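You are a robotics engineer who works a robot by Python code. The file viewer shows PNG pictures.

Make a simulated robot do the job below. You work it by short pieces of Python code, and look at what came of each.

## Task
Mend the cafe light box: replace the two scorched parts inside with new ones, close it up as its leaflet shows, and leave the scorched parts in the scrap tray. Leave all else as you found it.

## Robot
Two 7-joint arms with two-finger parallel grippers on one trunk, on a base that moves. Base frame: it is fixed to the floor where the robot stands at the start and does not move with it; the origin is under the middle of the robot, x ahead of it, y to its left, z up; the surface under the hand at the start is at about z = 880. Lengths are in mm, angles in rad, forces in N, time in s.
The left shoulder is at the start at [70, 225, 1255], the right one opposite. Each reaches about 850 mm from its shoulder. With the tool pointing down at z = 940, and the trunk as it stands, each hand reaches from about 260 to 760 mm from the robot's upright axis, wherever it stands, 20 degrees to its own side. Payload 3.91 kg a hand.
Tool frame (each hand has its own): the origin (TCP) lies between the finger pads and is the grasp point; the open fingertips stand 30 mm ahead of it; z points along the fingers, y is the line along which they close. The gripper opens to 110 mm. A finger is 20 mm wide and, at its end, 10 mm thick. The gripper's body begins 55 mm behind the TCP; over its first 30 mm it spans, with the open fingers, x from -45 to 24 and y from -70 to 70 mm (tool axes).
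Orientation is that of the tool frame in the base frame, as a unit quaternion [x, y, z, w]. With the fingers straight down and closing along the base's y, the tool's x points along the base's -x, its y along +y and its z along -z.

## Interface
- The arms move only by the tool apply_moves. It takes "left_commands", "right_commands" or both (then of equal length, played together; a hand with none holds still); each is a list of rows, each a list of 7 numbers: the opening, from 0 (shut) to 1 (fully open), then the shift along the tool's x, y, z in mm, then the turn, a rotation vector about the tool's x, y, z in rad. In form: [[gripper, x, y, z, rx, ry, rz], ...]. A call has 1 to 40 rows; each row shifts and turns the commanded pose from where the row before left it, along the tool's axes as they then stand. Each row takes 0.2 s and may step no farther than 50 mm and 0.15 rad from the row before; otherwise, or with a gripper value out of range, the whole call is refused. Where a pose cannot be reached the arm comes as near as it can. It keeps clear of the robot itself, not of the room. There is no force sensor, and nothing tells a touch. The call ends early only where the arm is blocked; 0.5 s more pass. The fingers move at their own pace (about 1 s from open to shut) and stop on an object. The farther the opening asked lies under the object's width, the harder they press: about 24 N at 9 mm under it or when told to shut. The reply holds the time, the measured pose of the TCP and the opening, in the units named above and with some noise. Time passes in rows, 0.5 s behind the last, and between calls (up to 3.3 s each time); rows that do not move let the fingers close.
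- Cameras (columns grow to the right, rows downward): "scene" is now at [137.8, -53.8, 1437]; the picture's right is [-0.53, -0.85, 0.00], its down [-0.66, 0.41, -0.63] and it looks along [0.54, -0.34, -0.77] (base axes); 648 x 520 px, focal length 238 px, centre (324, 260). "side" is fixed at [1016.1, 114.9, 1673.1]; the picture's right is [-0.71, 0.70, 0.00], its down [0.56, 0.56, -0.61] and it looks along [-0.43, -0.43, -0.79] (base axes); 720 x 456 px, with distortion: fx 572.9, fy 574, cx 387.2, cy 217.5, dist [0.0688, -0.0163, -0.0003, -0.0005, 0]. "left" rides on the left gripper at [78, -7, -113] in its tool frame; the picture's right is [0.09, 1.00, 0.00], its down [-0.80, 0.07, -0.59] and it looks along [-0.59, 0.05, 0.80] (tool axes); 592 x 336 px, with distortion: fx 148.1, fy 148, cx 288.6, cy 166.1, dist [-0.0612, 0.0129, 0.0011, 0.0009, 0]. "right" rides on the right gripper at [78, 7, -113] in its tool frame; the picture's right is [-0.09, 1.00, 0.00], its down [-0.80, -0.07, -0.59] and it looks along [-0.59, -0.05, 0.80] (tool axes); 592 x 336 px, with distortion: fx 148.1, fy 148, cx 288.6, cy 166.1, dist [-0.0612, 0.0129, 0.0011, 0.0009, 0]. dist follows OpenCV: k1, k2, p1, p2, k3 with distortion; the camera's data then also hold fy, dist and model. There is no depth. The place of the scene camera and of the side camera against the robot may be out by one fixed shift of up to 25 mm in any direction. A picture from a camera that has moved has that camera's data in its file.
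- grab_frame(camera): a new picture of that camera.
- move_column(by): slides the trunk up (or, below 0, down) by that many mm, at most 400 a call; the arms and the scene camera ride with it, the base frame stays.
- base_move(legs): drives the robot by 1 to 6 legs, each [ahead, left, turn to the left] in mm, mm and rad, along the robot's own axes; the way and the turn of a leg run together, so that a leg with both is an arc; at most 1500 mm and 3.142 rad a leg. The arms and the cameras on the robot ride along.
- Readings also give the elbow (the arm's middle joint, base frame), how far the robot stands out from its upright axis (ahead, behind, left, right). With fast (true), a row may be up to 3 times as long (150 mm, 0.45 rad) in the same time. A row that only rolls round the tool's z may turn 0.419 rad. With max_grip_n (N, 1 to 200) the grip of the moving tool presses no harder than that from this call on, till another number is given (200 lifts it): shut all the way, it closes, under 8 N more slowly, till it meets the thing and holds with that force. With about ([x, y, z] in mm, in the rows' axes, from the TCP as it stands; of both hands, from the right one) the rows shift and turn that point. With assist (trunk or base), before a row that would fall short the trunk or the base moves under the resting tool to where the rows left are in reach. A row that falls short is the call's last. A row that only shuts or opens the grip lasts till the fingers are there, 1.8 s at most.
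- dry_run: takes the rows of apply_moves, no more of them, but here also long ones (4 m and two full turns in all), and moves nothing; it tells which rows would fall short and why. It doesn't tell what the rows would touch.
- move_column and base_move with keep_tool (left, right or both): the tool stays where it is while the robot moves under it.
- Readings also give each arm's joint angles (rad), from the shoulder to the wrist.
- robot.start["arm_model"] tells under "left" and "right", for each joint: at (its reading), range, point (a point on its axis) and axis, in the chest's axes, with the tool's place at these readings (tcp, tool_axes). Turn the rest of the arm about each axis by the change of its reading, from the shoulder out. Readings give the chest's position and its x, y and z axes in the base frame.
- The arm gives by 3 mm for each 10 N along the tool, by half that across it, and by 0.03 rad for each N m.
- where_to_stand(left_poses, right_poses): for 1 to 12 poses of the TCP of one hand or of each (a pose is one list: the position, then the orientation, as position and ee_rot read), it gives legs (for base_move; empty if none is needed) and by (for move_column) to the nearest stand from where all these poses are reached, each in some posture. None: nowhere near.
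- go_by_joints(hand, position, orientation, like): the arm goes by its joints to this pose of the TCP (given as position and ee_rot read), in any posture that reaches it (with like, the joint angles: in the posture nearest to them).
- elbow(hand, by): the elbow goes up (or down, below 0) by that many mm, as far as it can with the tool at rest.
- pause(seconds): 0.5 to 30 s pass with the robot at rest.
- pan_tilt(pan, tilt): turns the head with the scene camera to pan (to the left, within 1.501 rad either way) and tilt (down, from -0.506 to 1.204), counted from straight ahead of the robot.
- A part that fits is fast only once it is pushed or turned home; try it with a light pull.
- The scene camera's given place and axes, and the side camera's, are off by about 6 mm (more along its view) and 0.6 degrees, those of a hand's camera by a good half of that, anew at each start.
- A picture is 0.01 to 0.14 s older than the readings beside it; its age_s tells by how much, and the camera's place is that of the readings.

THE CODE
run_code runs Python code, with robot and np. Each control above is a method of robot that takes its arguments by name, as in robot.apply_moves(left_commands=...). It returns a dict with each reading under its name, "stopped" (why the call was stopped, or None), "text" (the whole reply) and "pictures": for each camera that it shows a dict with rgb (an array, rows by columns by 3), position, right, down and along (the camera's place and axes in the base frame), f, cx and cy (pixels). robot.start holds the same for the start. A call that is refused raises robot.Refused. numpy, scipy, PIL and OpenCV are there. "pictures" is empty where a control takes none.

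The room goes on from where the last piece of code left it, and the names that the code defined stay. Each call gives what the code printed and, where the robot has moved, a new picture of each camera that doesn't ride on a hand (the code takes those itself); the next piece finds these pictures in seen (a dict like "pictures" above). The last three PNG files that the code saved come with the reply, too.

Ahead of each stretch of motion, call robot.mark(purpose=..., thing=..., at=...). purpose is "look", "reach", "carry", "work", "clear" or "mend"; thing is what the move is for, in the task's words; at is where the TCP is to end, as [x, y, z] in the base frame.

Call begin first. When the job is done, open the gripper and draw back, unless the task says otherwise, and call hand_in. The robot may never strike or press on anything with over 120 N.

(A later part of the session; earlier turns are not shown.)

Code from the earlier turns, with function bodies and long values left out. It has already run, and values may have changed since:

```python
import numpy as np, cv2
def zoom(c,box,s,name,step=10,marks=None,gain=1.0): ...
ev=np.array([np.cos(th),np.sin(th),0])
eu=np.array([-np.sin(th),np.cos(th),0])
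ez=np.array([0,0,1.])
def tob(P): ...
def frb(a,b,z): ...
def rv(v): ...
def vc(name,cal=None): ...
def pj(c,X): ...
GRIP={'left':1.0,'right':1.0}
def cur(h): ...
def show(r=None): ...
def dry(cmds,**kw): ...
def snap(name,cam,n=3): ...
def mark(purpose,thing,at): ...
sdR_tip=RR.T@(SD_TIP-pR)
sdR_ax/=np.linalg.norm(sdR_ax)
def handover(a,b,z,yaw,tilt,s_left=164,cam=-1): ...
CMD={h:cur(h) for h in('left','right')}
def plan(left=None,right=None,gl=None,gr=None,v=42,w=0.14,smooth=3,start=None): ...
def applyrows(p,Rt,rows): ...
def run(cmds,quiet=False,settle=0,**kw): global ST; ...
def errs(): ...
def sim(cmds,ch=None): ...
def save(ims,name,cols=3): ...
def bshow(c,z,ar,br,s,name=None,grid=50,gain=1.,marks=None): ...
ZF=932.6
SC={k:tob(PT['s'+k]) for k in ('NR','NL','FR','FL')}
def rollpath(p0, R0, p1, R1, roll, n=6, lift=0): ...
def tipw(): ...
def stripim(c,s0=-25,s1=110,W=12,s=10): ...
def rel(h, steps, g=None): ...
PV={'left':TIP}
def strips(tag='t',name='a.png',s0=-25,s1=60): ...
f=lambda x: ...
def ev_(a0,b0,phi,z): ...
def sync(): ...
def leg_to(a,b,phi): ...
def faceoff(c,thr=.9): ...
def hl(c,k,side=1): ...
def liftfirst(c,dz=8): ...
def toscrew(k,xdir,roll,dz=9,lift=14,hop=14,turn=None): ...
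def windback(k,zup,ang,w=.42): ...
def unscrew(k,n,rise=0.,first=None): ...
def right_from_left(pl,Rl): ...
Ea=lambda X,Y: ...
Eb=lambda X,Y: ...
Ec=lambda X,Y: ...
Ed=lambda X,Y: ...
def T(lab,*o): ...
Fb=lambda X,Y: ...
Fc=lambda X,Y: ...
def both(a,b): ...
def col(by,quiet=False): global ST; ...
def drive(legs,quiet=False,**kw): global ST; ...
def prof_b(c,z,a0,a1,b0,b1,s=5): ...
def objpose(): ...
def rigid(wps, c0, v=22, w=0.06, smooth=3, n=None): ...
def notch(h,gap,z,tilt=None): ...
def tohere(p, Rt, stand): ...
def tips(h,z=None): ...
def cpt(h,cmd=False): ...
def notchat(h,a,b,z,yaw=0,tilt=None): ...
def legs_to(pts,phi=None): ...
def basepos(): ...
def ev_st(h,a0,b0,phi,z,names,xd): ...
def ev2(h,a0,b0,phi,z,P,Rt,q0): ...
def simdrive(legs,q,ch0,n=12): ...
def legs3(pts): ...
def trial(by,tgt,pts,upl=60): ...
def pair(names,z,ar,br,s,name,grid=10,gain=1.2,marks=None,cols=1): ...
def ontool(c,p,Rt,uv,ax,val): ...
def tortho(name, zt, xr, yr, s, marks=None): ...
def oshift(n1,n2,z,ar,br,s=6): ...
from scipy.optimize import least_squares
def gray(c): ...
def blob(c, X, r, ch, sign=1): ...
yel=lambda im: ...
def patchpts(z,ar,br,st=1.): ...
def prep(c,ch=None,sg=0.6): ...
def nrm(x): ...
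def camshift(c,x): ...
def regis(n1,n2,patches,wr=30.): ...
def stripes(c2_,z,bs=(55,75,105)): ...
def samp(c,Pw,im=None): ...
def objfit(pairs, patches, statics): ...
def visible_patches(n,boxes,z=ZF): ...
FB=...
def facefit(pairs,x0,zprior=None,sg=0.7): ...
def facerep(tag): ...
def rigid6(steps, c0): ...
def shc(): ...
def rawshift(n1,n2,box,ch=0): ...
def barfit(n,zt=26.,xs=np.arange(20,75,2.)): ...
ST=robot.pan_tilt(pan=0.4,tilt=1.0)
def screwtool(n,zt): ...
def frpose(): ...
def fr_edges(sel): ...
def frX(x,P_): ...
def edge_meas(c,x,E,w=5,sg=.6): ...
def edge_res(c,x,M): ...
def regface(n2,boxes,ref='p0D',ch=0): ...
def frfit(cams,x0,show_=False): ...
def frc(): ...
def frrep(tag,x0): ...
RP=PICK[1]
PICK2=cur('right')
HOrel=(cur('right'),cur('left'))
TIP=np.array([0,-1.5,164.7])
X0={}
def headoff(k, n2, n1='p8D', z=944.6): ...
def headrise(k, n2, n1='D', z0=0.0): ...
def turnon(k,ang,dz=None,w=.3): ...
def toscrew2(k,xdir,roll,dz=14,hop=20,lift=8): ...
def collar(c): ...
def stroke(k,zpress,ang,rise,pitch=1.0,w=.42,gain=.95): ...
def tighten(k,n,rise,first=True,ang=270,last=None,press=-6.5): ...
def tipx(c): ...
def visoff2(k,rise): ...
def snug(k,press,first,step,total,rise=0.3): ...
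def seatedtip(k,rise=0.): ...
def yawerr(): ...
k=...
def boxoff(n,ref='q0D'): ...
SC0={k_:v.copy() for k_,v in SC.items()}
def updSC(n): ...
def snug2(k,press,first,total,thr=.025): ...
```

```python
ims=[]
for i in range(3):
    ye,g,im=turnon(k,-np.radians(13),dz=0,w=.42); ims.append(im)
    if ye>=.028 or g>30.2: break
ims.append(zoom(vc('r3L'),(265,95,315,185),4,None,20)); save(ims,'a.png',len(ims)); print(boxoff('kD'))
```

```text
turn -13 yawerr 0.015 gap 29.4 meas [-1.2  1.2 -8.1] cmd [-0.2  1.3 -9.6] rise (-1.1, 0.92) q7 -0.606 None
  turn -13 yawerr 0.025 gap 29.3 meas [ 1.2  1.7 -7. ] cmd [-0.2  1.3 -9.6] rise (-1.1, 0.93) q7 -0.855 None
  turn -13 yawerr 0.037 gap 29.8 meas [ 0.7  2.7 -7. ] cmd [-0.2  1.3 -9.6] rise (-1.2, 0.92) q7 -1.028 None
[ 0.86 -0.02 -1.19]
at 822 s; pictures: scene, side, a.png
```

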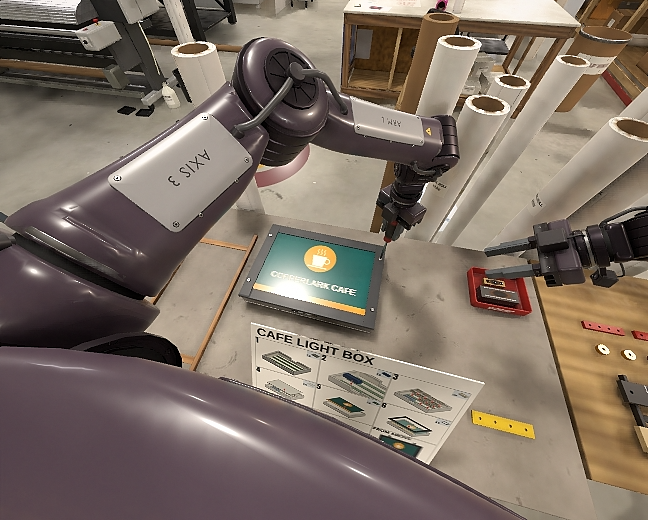

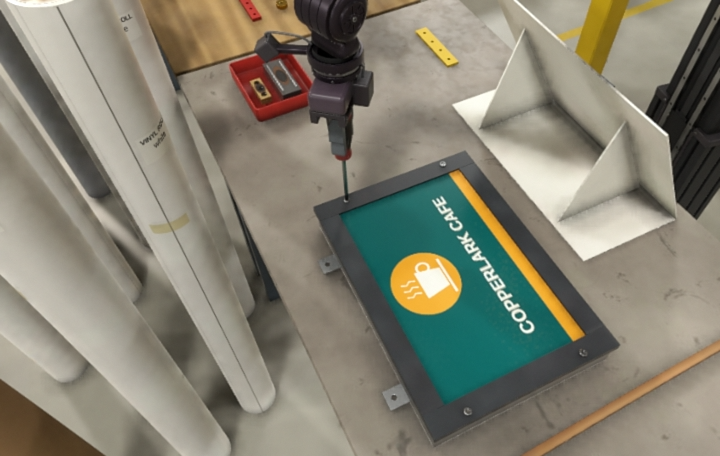

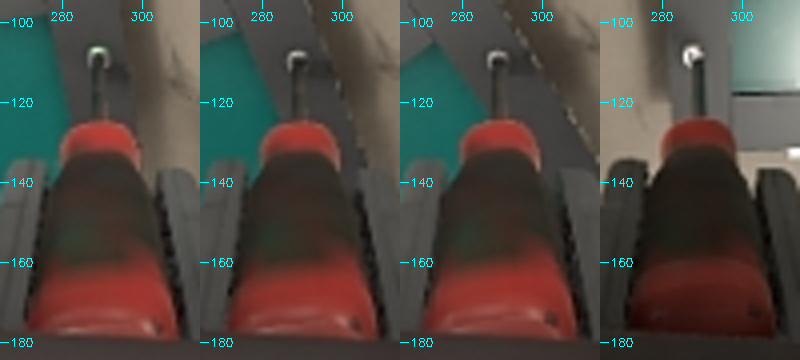

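```python
st_=seatedtip(k); print(st_)
xd_now=np.degrees(np.arctan2(CMD['left'][1][:,0]@eu,CMD['left'][1][:,0]@ev)); print(xd_now)
pre=rel('left',[(0,0,2.5,0.035)])['left_commands']; keep=CMD['left']; CMD['left']=applyrows(*keep,pre)[-1]
c1,p1,ok=toscrew2('NR',X0['NR'],-np.radians(X0['NR']-xd_now),hop=24,dz=6); CMD['left']=keep
if ok:
    c1['left_commands']=pre+c1['left_commands']
    mark('carry','screwdriver',p1); r=run(c1,fast=True,settle=1)
    k='NR'; snap('s6D','side',12); print(updSC('s6D'))
    cs_=strips('s7',None); save([stripim(c,-25,60,14,12) for c in cs_[:2]],'a.png',2)
    print(visoff2(k,0.),collar(vc('kL')),(tob(tipw())-SC[k]).round(1))
```

```text
(array([ 0.35 ,  0.593, -0.006]), np.float64(7.110134872398146), array([125.55, 131.46, 291.16]))
-41.32261169722607
sim clearance {'left': 106, 'right': 191, 'both': 162, 'err': 0} [ 1.48  0.24 -1.66  1.63 -1.47 -0.1   2.42] [ 1.44  1.   -1.52  1.49 -1.15  0.65  0.52]
13 rows: every row is in reach
16 rows: every row is in reach
left box [ -91.3 -190.  1108.5] z [-0.    -0.002 -1.   ] xdir 140.0 gap 29.8 q [ 1.69  0.22 -1.89  1.72 -1.26  0.07  2.52] clr 103
right box [ -27.4 -401.8 1187.6] z [ 0.051  0.706 -0.706] xdir -94.7 gap 46.5 q [ 1.44  1.02 -1.5   1.52 -1.15  0.64  0.54] clr 189
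base [-508.2 -123.4] phi -9.0 chest z 1430.8 t 825.8 stopped None
meas-cmd {'left': ([0.6, -1.1, -2.0], [-2.0, 0.0, 1.0]), 'right': ([4.0, -1.1, -0.8], [1.0, -2.0, -3.0])}
[ 0.78 -0.06 -1.27]
strip right = [-0.58 -0.81  0.  ]
strip right = [-0.83  0.56 -0.  ]
strip right = [-0.26 -0.96  0.  ]
strip right = [-0.58 -0.81  0.  ]
strip right = [-0.83  0.56 -0.  ]
(array([-0.748,  0.367]), np.float64(5.663073006896157), -1.8999999999999773, array([ 1.456, -1.221])) [125.55 131.72 289.28] [ 0.7 -1.4  4. ]
at 826 s; pictures: scene, side, a.png
```

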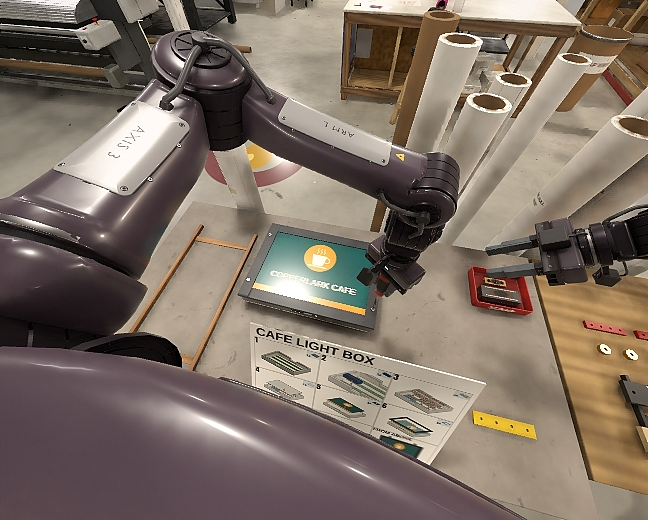

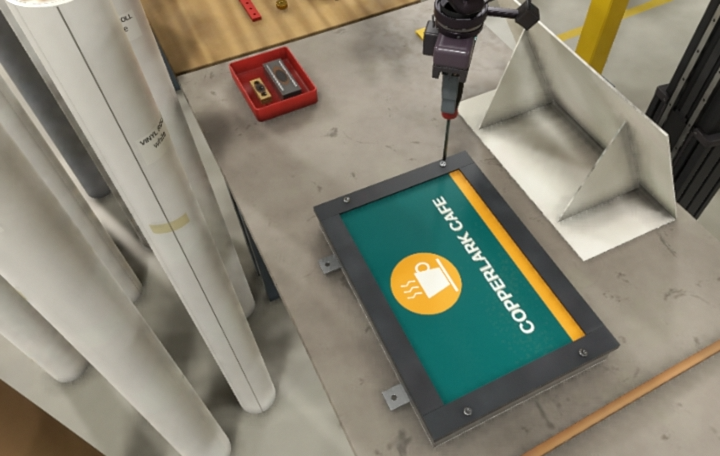

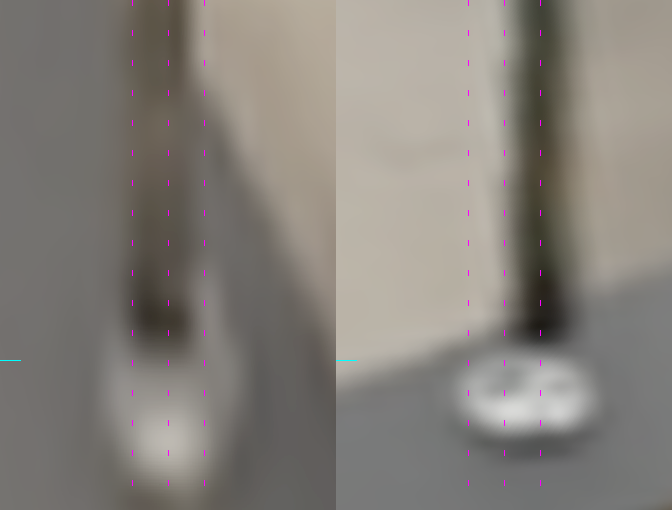

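```python
TXC=[125.64,131.79,0.55]
mark('work','frame screws',frb(*SC[k])+ez*160)
done,tight=snug2(k,-11,90,290,thr=.028)
```

```text
NR corr [ 0.8 -1.2] 5.6 tx 0.3 | after: off [ 0.9 -1.4] 4.4 tx 3.0 meas [-1.2 -0.9 -8. ] cmd [ 0.7 -0.9 -9. ] seat -8.1 q7 1.047
  gap 29.5 yawerr 0.011
  turn -30 yawerr 0.007 gap 29.5 meas [-2.1  1.  -7.3] cmd [ 0.7 -0.9 -9. ] rise (-1.7, 0.78) q7 0.578 None
  turn -45 yawerr 0.016 gap 29.5 meas [-0.   2.2 -7.3] cmd [ 0.7 -0.9 -9. ] rise (-1.8, 0.82) q7 -0.136 None
  turn -30 yawerr 0.021 gap 29.5 meas [-0.4  1.9 -7.4] cmd [ 0.7 -0.9 -9. ] rise (-2.0, 0.72) q7 -0.663 None
  turn -18 yawerr 0.027 gap 29.5 meas [-0.1  2.6 -8.5] cmd [ 0.7 -0.9 -9. ] rise (-1.8, 0.69) q7 -0.972 None
  turn -18 yawerr 0.036 gap 30.3 meas [ 0.9  1.1 -8.4] cmd [ 0.7 -0.9 -9. ] rise (-2.0, 0.75) q7 -1.278 None
turned 231 tight True
at 832 s; pictures: scene, side, a.png
```

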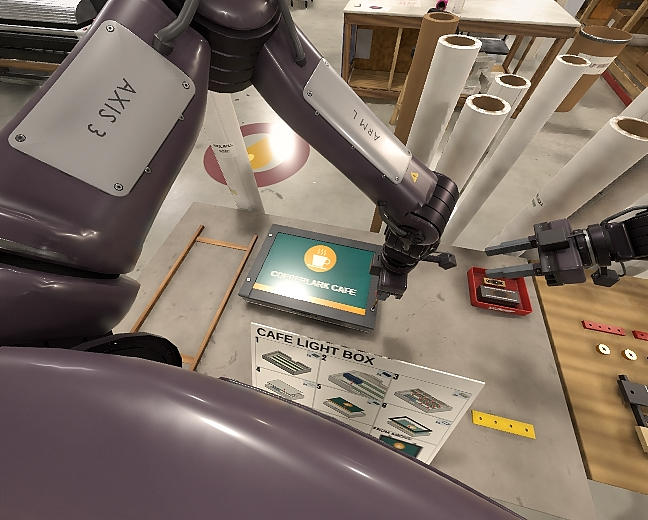

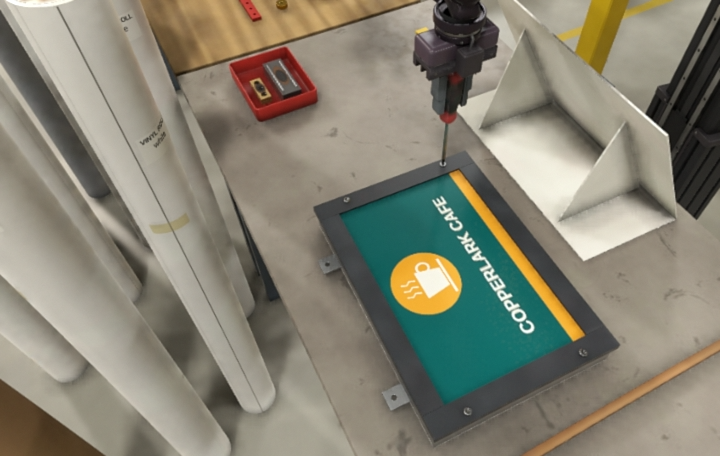

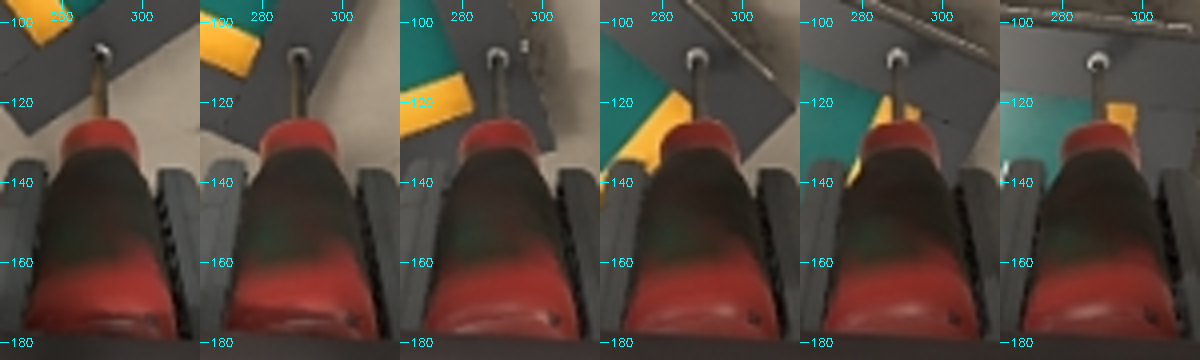

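```python
import inspect
show()
print(PICK2, RP, TIP, sdR_tip, sdR_ax)
```

```text
left box [ -93.9 -190.  1096.1] z [ 0.002  0.006 -1.   ] xdir -89.0 gap 30.3 q [ 1.98  0.03 -2.28  1.76 -0.83  0.27 -1.28] clr 90
right box [ -27.7 -401.5 1188. ] z [ 0.051  0.706 -0.706] xdir -94.7 gap 46.5 q [ 1.44  1.01 -1.51  1.52 -1.15  0.64  0.53] clr 188
base [-508.2 -123.4] phi -9.0 chest z 1433.0 t 832.1 stopped None
(array([ 497.6, -453.3,  914.2]), array([[-0.407, -0.914, -0.002],
       [-0.914,  0.407, -0.001],
       [ 0.002,  0.001, -1.   ]])) [[-0.408 -0.913 -0.001]
 [-0.913  0.408  0.002]
 [-0.001  0.002 -1.   ]] [  0.   -1.5 164.7] [116.041   0.     30.183] [-0.998  0.    -0.064]
at 832 s; pictures: none, as the robot has not moved
```

```python
HO3=handover(-25,-170,1120,86,45)
(pr3,Rr3),(pl3,Rl3)=HO3
print(tob(pr3),tob(pl3))
(pr0,Rr0),(pl0,Rl0)=HOrel
print('rel pos right in left frame',Rl0.T@(pr0-pl0)); print((Rl0.T@Rr0).round(3))
print('nominal',Rl3.T@(pr3-pl3)); print((Rl3.T@Rr3).round(3))
print('tip in left frame from HOrel',Rl0.T@(pr0+Rr0@sdR_tip-pl0), 'axis',Rl0.T@Rr0@sdR_ax)
print(PV, CMD['left'][0]-cur('left')[0], GRIP)
c1=rel('left',[(0,0,2.5,0.035),(0,0,10,0),(0,0,20,0)])
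e=applyrows(*CMD['left'],c1['left_commands'])[-1]
print(tob(e[0]))
W=rollpath(e[0],e[1],pl3,Rl3,-4.66,n=8,lift=15)
c2=plan(left=W,v=60,w=0.4,start={'left':e})
print(len(c2['left_commands']))
allc={'left_commands':c1['left_commands']+c2['left_commands']}
dry(allc,fast=True)
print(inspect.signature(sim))
try:
    sim(allc)
except Exception as ex: print(ex)
cL=snap('z0L','left'); cS=snap('z0S','scene'); cD=snap('z0D','side'); cR=snap('z0R','right')
```

```text
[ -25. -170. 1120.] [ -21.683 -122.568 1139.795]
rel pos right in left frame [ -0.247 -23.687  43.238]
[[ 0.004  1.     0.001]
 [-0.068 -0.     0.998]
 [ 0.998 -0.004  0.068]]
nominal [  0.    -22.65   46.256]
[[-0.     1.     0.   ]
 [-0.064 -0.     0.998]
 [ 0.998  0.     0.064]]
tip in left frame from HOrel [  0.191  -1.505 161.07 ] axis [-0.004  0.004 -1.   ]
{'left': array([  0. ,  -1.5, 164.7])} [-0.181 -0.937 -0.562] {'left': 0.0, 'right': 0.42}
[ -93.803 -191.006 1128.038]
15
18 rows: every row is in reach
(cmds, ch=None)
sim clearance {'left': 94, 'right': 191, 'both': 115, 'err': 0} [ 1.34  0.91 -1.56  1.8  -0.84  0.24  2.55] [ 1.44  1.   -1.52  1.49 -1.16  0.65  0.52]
at 832 s; pictures: scene, side
```

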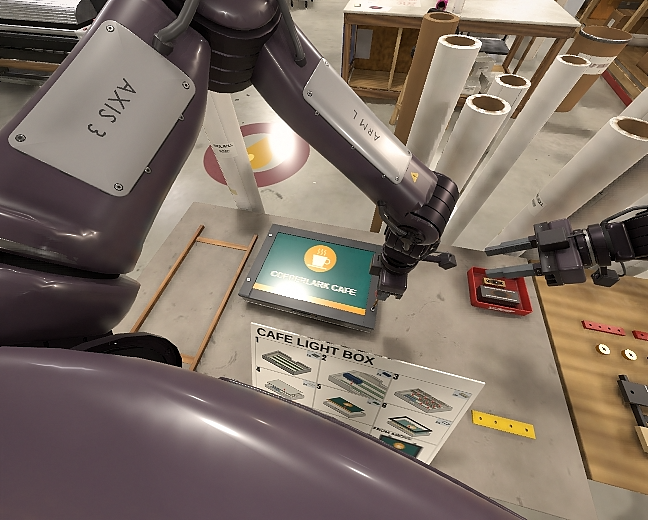

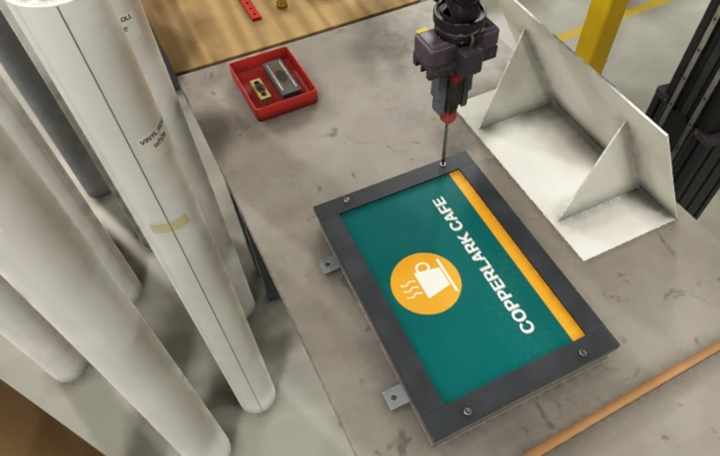

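```python
mark('clear','screwdriver out of the near-right screw',e[0])
run(c1,quiet=True)
print(tob(cur('left')[0]), ST['left_finger_gap'])
cD=snap('z1D','side',1)
W=rollpath(*CMD['left'],pl3,Rl3,-4.66,n=8,lift=15)
c2=plan(left=W,v=60,w=0.4)
n=len(c2['left_commands'])
prT,RrT=right_from_left(pl3,Rl3); prT=prT-Rl3[:,2]*3
pre=prT-RrT[:,2]*100
c3=plan(right=[(pre,RrT)],v=42)
m=len(c3['right_commands']); print(n,m)
k=n+1-m
cm={'left_commands':c2['left_commands']+[[0,0,0,0,0,0,0]],'right_commands':[[0.42,0,0,0,0,0,0]]*k+c3['right_commands']}
ok=dry(cm,fast=True); sim(cm)
```

```text
[ -94.465 -189.66  1121.1  ] 30.1
15 6
16 rows: every row is in reach
sim clearance {'left': 107, 'right': 177, 'both': 112, 'err': 0} [ 1.33  0.91 -1.56  1.81 -0.84  0.23  2.55] [ 1.36  0.78 -1.43  1.7  -1.    0.38  0.9 ]
at 833 s; pictures: scene, side
```

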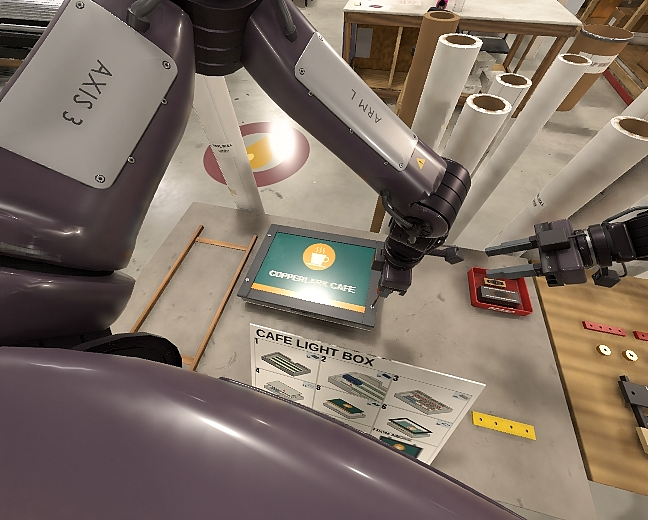

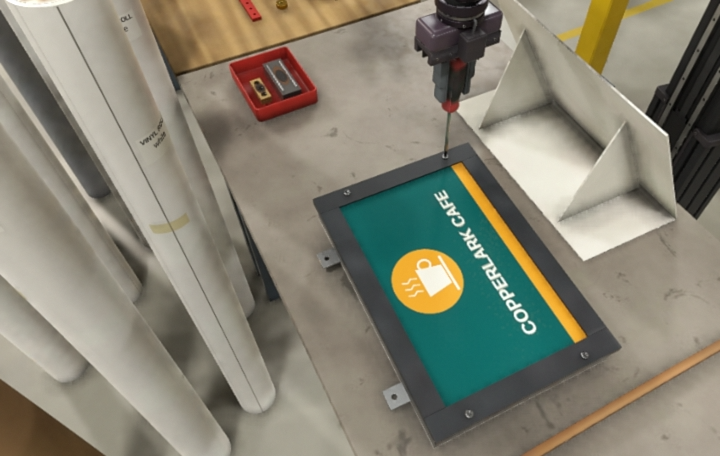

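```python
show(); errs()
pm,Rm=cur('left'); pc,Rc=CMD['left']
from scipy.spatial.transform import Rotation as Rot
print('rot err (meas rel cmd), world',Rot.from_matrix(Rm@Rc.T).as_rotvec().round(4), 'pos',(tob(pm)-tob(pc)).round(2))
cD=snap('z1D','side',3); cL=snap('z1L','left',3); cR=snap('z1R','right',3)
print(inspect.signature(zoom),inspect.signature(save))
from PIL import Image
def crop(name,box,s):
    v=vc(name); 
    return v
print(type(cD), cD.keys() if hasattr(cD,'keys') else dir(cD))
```

```text
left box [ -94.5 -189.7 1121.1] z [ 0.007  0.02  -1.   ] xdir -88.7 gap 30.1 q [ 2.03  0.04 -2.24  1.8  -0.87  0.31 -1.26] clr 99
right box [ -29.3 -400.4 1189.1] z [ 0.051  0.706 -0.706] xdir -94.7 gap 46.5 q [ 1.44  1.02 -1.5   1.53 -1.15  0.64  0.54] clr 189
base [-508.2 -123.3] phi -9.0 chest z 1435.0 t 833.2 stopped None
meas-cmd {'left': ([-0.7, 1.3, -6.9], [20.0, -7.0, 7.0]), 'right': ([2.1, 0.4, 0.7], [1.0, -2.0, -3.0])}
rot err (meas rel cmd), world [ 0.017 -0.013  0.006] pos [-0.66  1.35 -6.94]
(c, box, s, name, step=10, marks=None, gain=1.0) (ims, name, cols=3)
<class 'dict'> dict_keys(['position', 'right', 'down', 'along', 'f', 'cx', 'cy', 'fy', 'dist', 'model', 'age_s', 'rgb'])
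at 833 s; pictures: none, as the robot has not moved
```

```python
from PIL import Image
def cr(c,box,s):
    im=Image.fromarray(np.clip(c['rgb'],0,255).astype(np.uint8)).crop(box); return im.resize((im.width*s,im.height*s),Image.LANCZOS)
A=cr(vc('z0D'),(410,90,490,190),7); B=cr(vc('z1D'),(410,90,490,190),7)
im=Image.new('RGB',(A.width*2,A.height)); im.paste(A,(0,0)); im.paste(B,(A.width,0)); im.save('a.png')
A=cr(vc('z0D'),(290,130,640,456),2); B=cr(vc('z1D'),(290,130,640,456),2)
im=Image.new('RGB',(A.width*2,A.height)); im.paste(A,(0,0)); im.paste(B,(A.width,0)); im.save('b.png')
A=cr(vc('z0L'),(150,30,450,300),3); B=cr(vc('z1L'),(150,30,450,300),3)
im=Image.new('RGB',(A.width*2,A.height)); im.paste(A,(0,0)); im.paste(B,(A.width,0)); im.save('c.png')
```

```text
at 833 s; pictures: a.png, b.png, c.png
```

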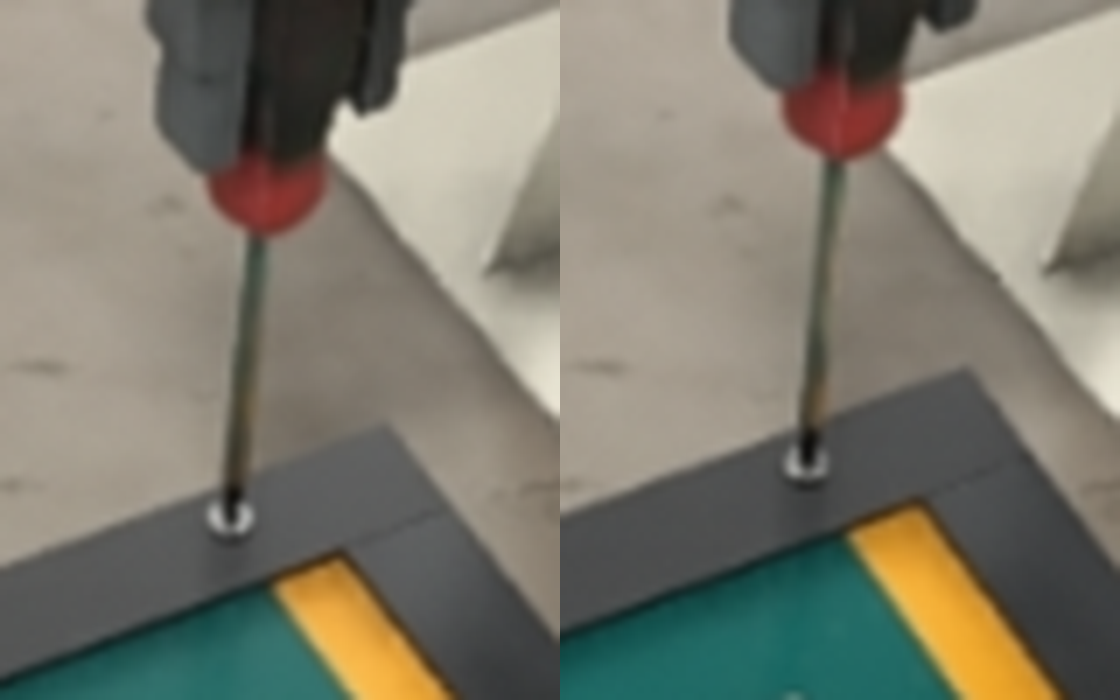

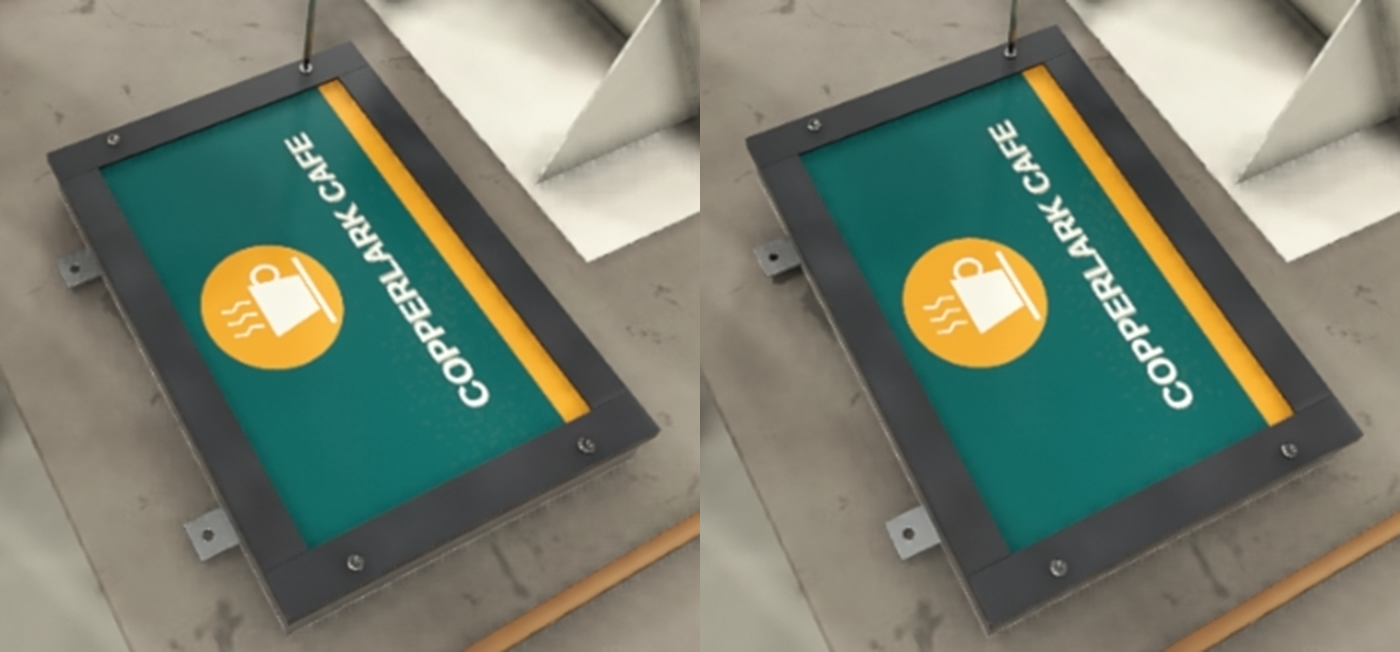

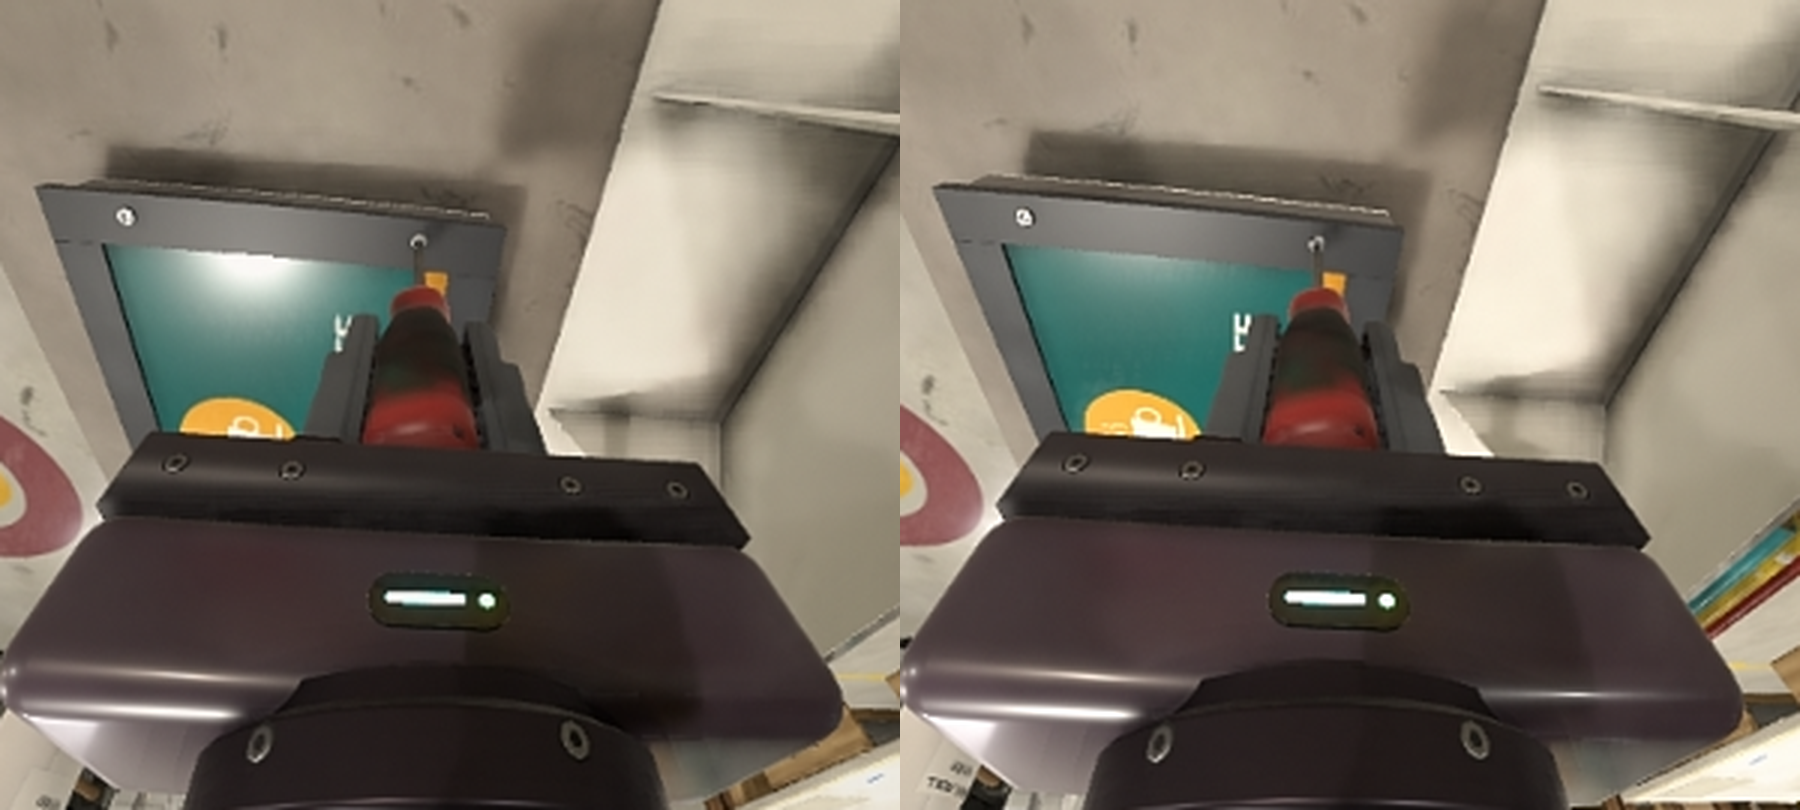

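```python
c=vc('z1D')
for z in (938,945,950,955,960,965):
    print(z,np.round(pj(c,frb(-92.8,-190,z)),1))
for z in (1035,1040,1045,1050,1055,1060,1065):
    print(z,np.round(pj(c,frb(-93.5,-190,z)),1))
print('head0',410+229/7,90+518/7,'head1',410+(806-560)/7,90+466/7)
print('collar0',410+262/7,90+235/7,'collar1',410+(838-560)/7,90+160/7)
```

```text
938 [442.  163.7]
945 [442.4 160.9]
950 [442.6 158.9]
955 [442.8 156.8]
960 [443.  154.8]
965 [443.3 152.7]
1035 [447.  121.7]
1040 [447.3 119.3]
1045 [447.6 116.9]
1050 [447.8 114.5]
1055 [448.1 112.1]
1060 [448.4 109.7]
1065 [448.7 107.2]
head0 442.7142857142857 164.0 head1 445.14285714285717 156.57142857142856
collar0 447.42857142857144 123.57142857142857 collar1 449.7142857142857 112.85714285714286
at 833 s; pictures: none, as the robot has not moved
```

```python
pc=tob(CMD['left'][0])
mark('mend','set the light box down again',frb(pc[0],pc[1],1101))
run(rel('left',[(0,0,-7,0),(0,0,-7,0),(0,0,-5,0),(0,0,-4,0),(0,0,-2.5,0),(0,0,-1.5,0)]),settle=1)
def lerr():
    pm,Rm=cur('left'); pc,Rc=CMD['left']
    print('rot err',Rot.from_matrix(Rm@Rc.T).as_rotvec().round(4),'pos',(tob(pm)-tob(pc)).round(2),'cmd',tob(pc).round(1))
lerr()
cD=snap('z2D','side',3); cL=snap('z2L','left',3)
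ims=[cr(vc(k),(410,90,490,190),6) for k in('z0D','z1D','z2D')]
im=Image.new('RGB',(ims[0].width*3,ims[0].height)); [im.paste(x,(i*x.width,0)) for i,x in enumerate(ims)]; im.save('a.png')
```

```text
left box [ -96.5 -192.2 1098.3] z [ 0.002  0.006 -1.   ] xdir -89.1 gap 30.1 q [ 1.98  0.03 -2.26  1.77 -0.84  0.27 -1.28] clr 90
right box [ -30.8 -401.5 1187.9] z [ 0.051  0.706 -0.706] xdir -94.7 gap 46.5 q [ 1.44  1.02 -1.51  1.52 -1.15  0.64  0.54] clr 189
base [-508.2 -123.4] phi -9.0 chest z 1434.4 t 835.2 stopped None
meas-cmd {'left': ([-2.7, -1.2, -2.7], [6.0, -2.0, -1.0]), 'right': ([0.7, -0.7, -0.5], [1.0, -2.0, -3.0])}
rot err [ 0.005 -0.004 -0.001] pos [-2.65 -1.21 -2.74] cmd [ -93.8 -191.  1101. ]
at 835 s; pictures: scene, side, a.png
```

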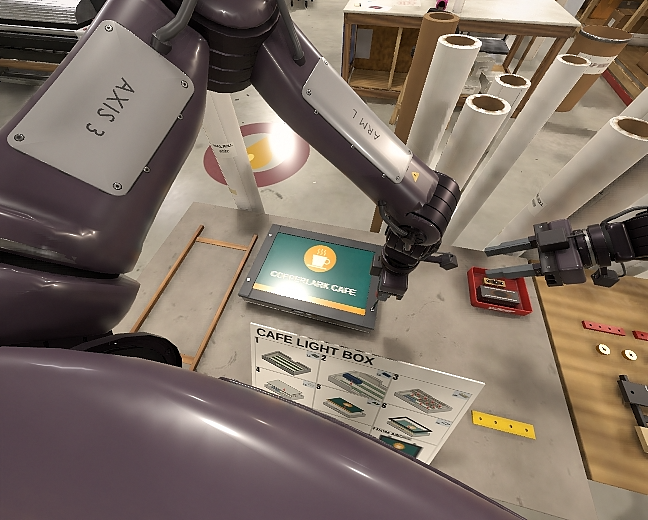

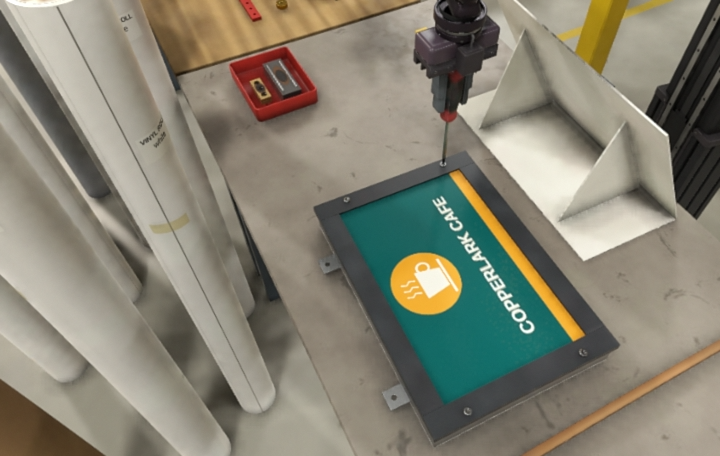

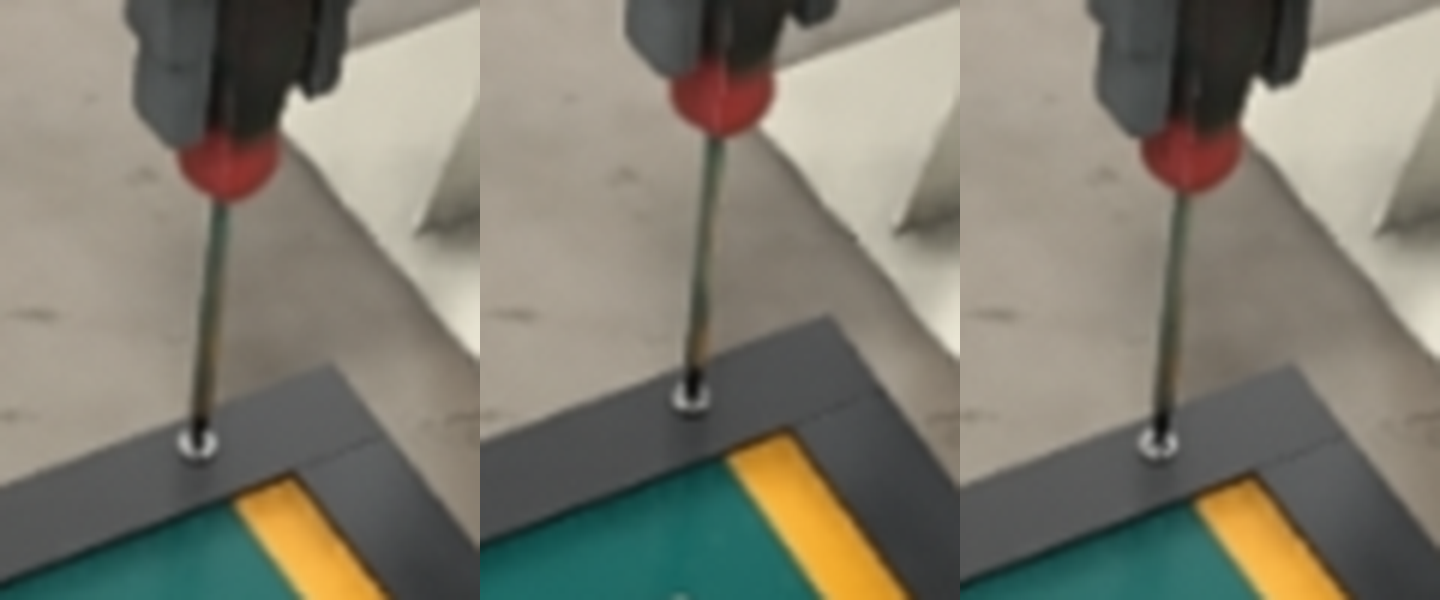

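```python
import cv2
def shift(k0,k1,box):
    g=lambda k: cv2.cvtColor(np.clip(vc(k)['rgb'],0,255).astype(np.float32),cv2.COLOR_RGB2GRAY)[box[1]:box[3],box[0]:box[2]]
    a,b=g(k0),g(k1); M=np.eye(2,3,dtype=np.float32)
    _,M=cv2.findTransformECC(a,b,M,cv2.MOTION_TRANSLATION,(3,100,1e-5),None,3); return M[:,2].round(2)
pc=tob(CMD['left'][0])
mark('mend','free the screwdriver tip from the screw',frb(pc[0],pc[1],1106))
run(rel('left',[(0,0,0,0.02),(0,0,1,0),(0,0,2,0),(0,0,2,0)]),settle=1)
lerr()
cD=snap('z3D','side',3)
print('box corner shift',shift('z0D','z3D',(447,148,490,200)),shift('z0D','z2D',(447,148,490,200)),'collar',shift('z2D','z3D',(435,100,462,130)))
ims=[cr(vc(k),(410,90,490,190),6) for k in('z0D','z2D','z3D')]
im=Image.new('RGB',(ims[0].width*3,ims[0].height)); [im.paste(x,(i*x.width,0)) for i,x in enumerate(ims)]; im.save('a.png')
```

```text
left box [ -94.3 -193.6 1103.9] z [ 0.003 -0.002 -1.   ] xdir -88.0 gap 30.1 q [ 1.98  0.04 -2.26  1.78 -0.85  0.27 -1.26] clr 92
right box [ -30.3 -401.4 1187.8] z [ 0.051  0.706 -0.706] xdir -94.7 gap 46.5 q [ 1.44  1.01 -1.51  1.52 -1.15  0.64  0.54] clr 189
base [-508.2 -123.3] phi -9.0 chest z 1434.3 t 836.4 stopped None
meas-cmd {'left': ([-0.5, -2.6, -2.1], [-2.0, -3.0, -2.0]), 'right': ([1.2, -0.7, -0.6], [1.0, -2.0, -3.0])}
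rot err [-0.003 -0.002 -0.002] pos [-0.51 -2.58 -2.14] cmd [ -93.8 -191.  1106. ]
box corner shift [ 0.04 -0.02] [ 0.05 -0.04] collar [-0.02 -1.56]
at 836 s; pictures: scene, side, a.png
```

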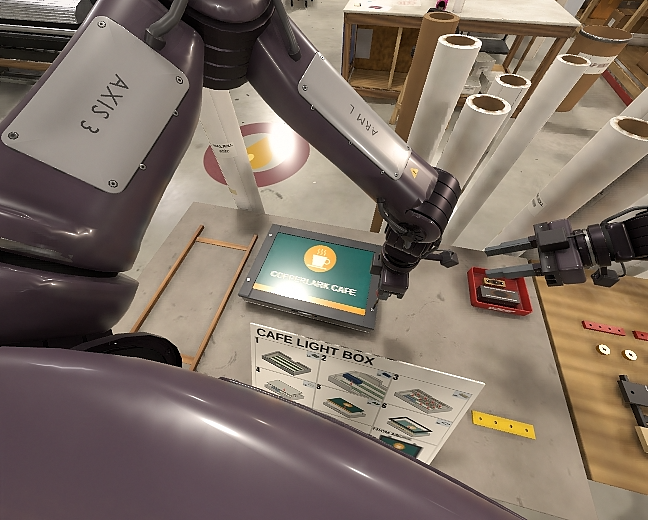

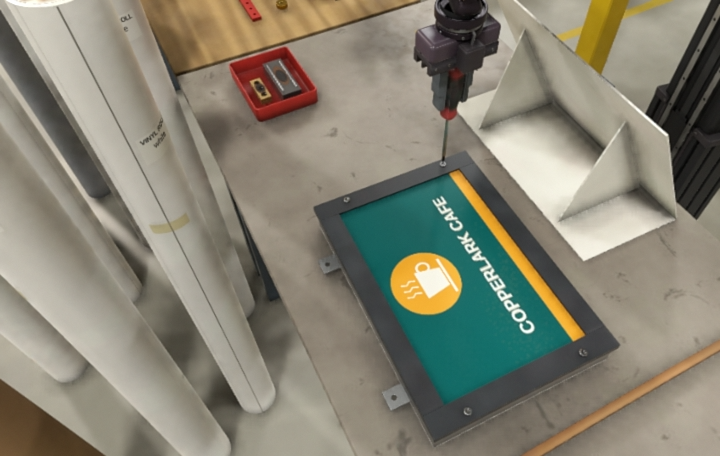

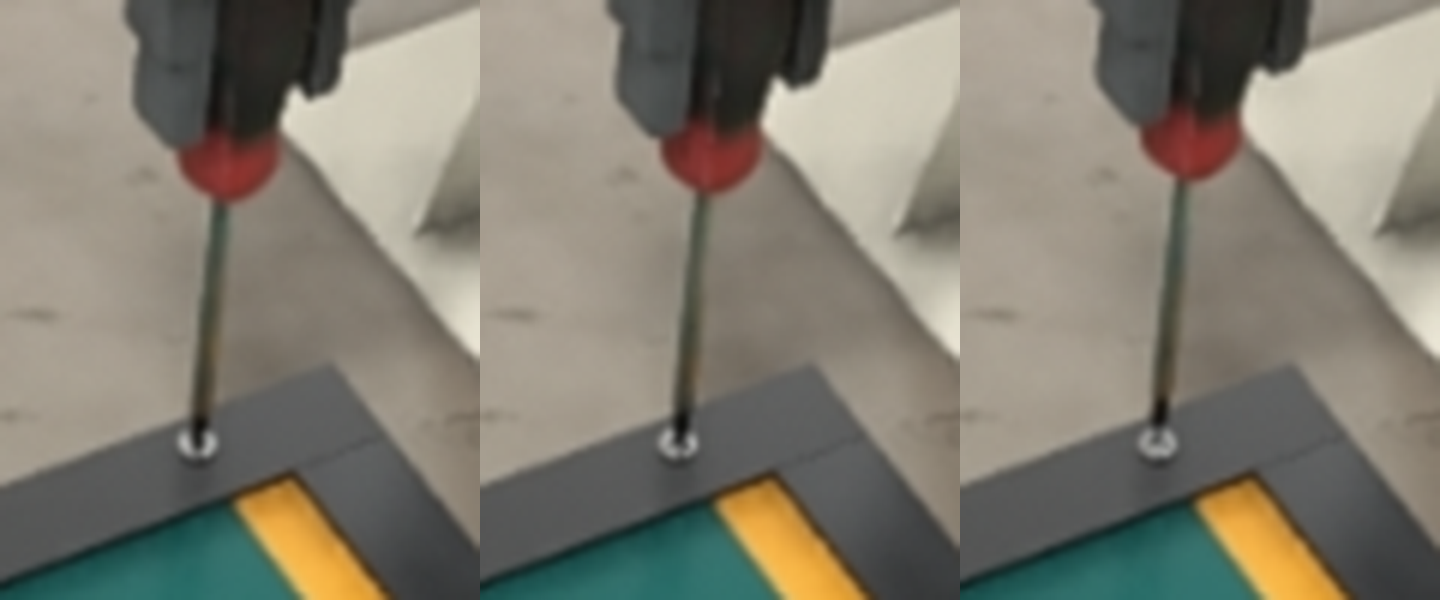

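```python
pc=tob(CMD['left'][0])
mark('clear','screwdriver out of the near-right screw',frb(pc[0],pc[1],1124))
run(rel('left',[(0,0,3,0),(0,0,5,0),(0,0,10,0)]))
lerr()
cD=snap('z4D','side',3)
print('box corner shift',shift('z0D','z4D',(447,148,490,200)))
ims=[cr(vc(k),(410,90,490,190),6) for k in('z0D','z3D','z4D')]
im=Image.new('RGB',(ims[0].width*3,ims[0].height)); [im.paste(x,(i*x.width,0)) for i,x in enumerate(ims)]; im.save('a.png')
```

```text
left box [ -94.6 -191.7 1122.4] z [ 0.003 -0.002 -1.   ] xdir -88.0 gap 30.1 q [ 2.02  0.06 -2.23  1.8  -0.87  0.3  -1.26] clr 100
right box [ -30.4 -401.6 1187.9] z [ 0.051  0.706 -0.706] xdir -94.7 gap 46.5 q [ 1.44  1.01 -1.51  1.52 -1.15  0.64  0.54] clr 189
base [-508.2 -123.4] phi -9.0 chest z 1434.3 t 837.4 stopped None
meas-cmd {'left': ([-0.8, -0.7, -1.6], [-2.0, -3.0, -2.0]), 'right': ([1.0, -0.8, -0.5], [1.0, -2.0, -3.0])}
rot err [-0.003 -0.002 -0.002] pos [-0.82 -0.68 -1.64] cmd [ -93.8 -191.  1124. ]
box corner shift [ 0.06 -0.02]
at 837 s; pictures: scene, side, a.png
```

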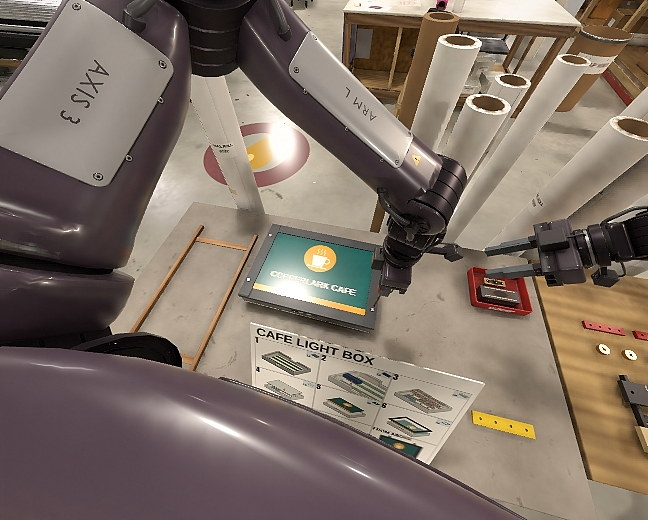

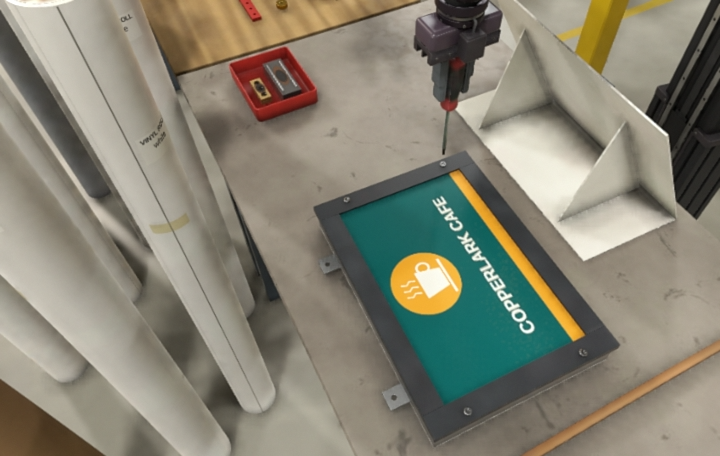

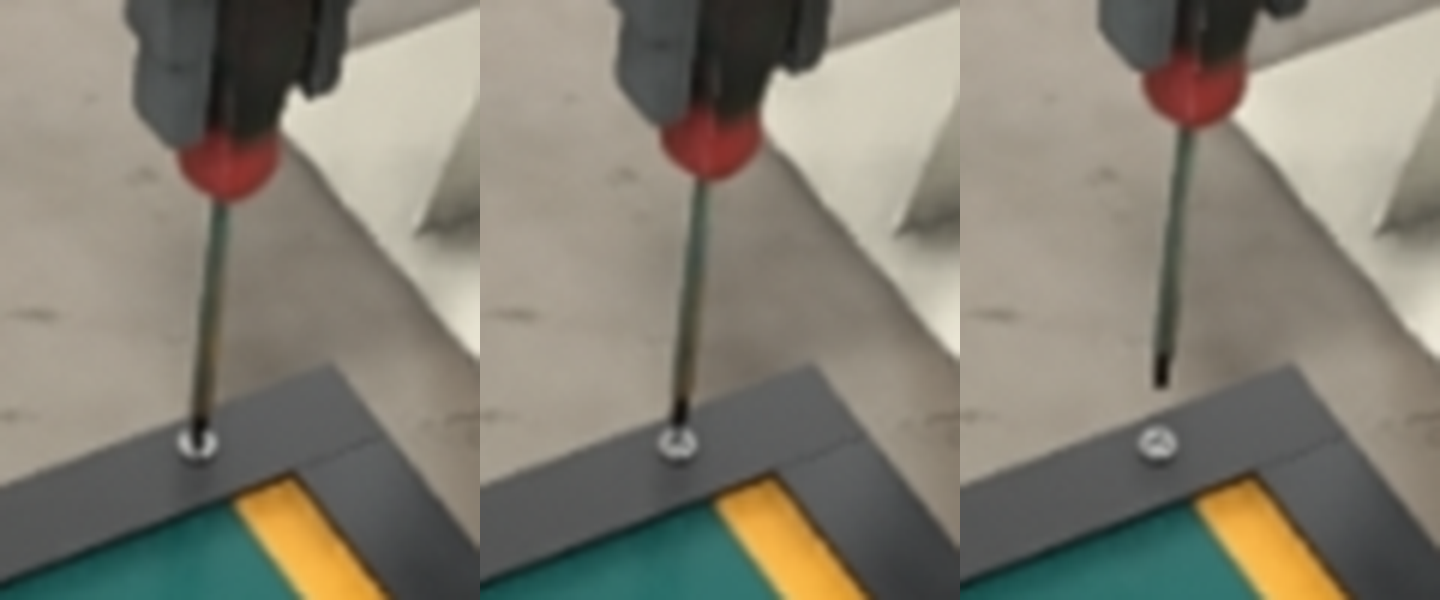

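```python
W=rollpath(*CMD['left'],pl3,Rl3,-4.66,n=8,lift=15)
c2=plan(left=W,v=60,w=0.4)
n=len(c2['left_commands'])
c3=plan(right=[(pre,RrT)],v=42)
m=len(c3['right_commands']); k=n+1-m
cm={'left_commands':c2['left_commands']+[[0,0,0,0,0,0,0]],'right_commands':[[0.42,0,0,0,0,0,0]]*k+c3['right_commands']}
ok=dry(cm,fast=True); sim(cm)
if ok:
    mark('carry','screwdriver to the right hand',pl3)
    run(cm,fast=True,settle=1)
    cL=snap('z5L','left',3); cR=snap('z5R','right',3); cD=snap('z5D','side',3)
    ims=[cr(vc(k),(200,0,560,300),2) for k in('q3L','z5L')]
    im=Image.new('RGB',(ims[0].width*2,ims[0].height)); [im.paste(x,(i*x.width,0)) for i,x in enumerate(ims)]; im.save('a.png')
    cr(cR,(0,0,592,336),2).save('b.png')
```

```text
16 rows: every row is in reach
sim clearance {'left': 105, 'right': 177, 'both': 112, 'err': 0} [ 1.33  0.91 -1.56  1.8  -0.84  0.24  2.55] [ 1.37  0.78 -1.43  1.7  -1.    0.38  0.9 ]
left box [ -22.5 -123.4 1138.8] z [-0.043 -0.66  -0.75 ] xdir 176.1 gap 30.1 q [ 1.34  0.92 -1.58  1.83 -0.82  0.23  2.56] clr 149
right box [ -27.5 -239.  1194.6] z [ 0.048  0.701 -0.711] xdir -93.7 gap 46.5 q [ 1.36  0.79 -1.42  1.71 -1.    0.37  0.89] clr 179
base [-508.2 -123.4] phi -9.0 chest z 1435.6 t 841.9 stopped None
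meas-cmd {'left': ([-0.8, -0.9, -1.0], [-1.0, -3.0, 1.0]), 'right': ([1.9, -1.9, -1.6], [-2.0, -5.0, 5.0])}
at 842 s; pictures: scene, side, a.png, b.png
```

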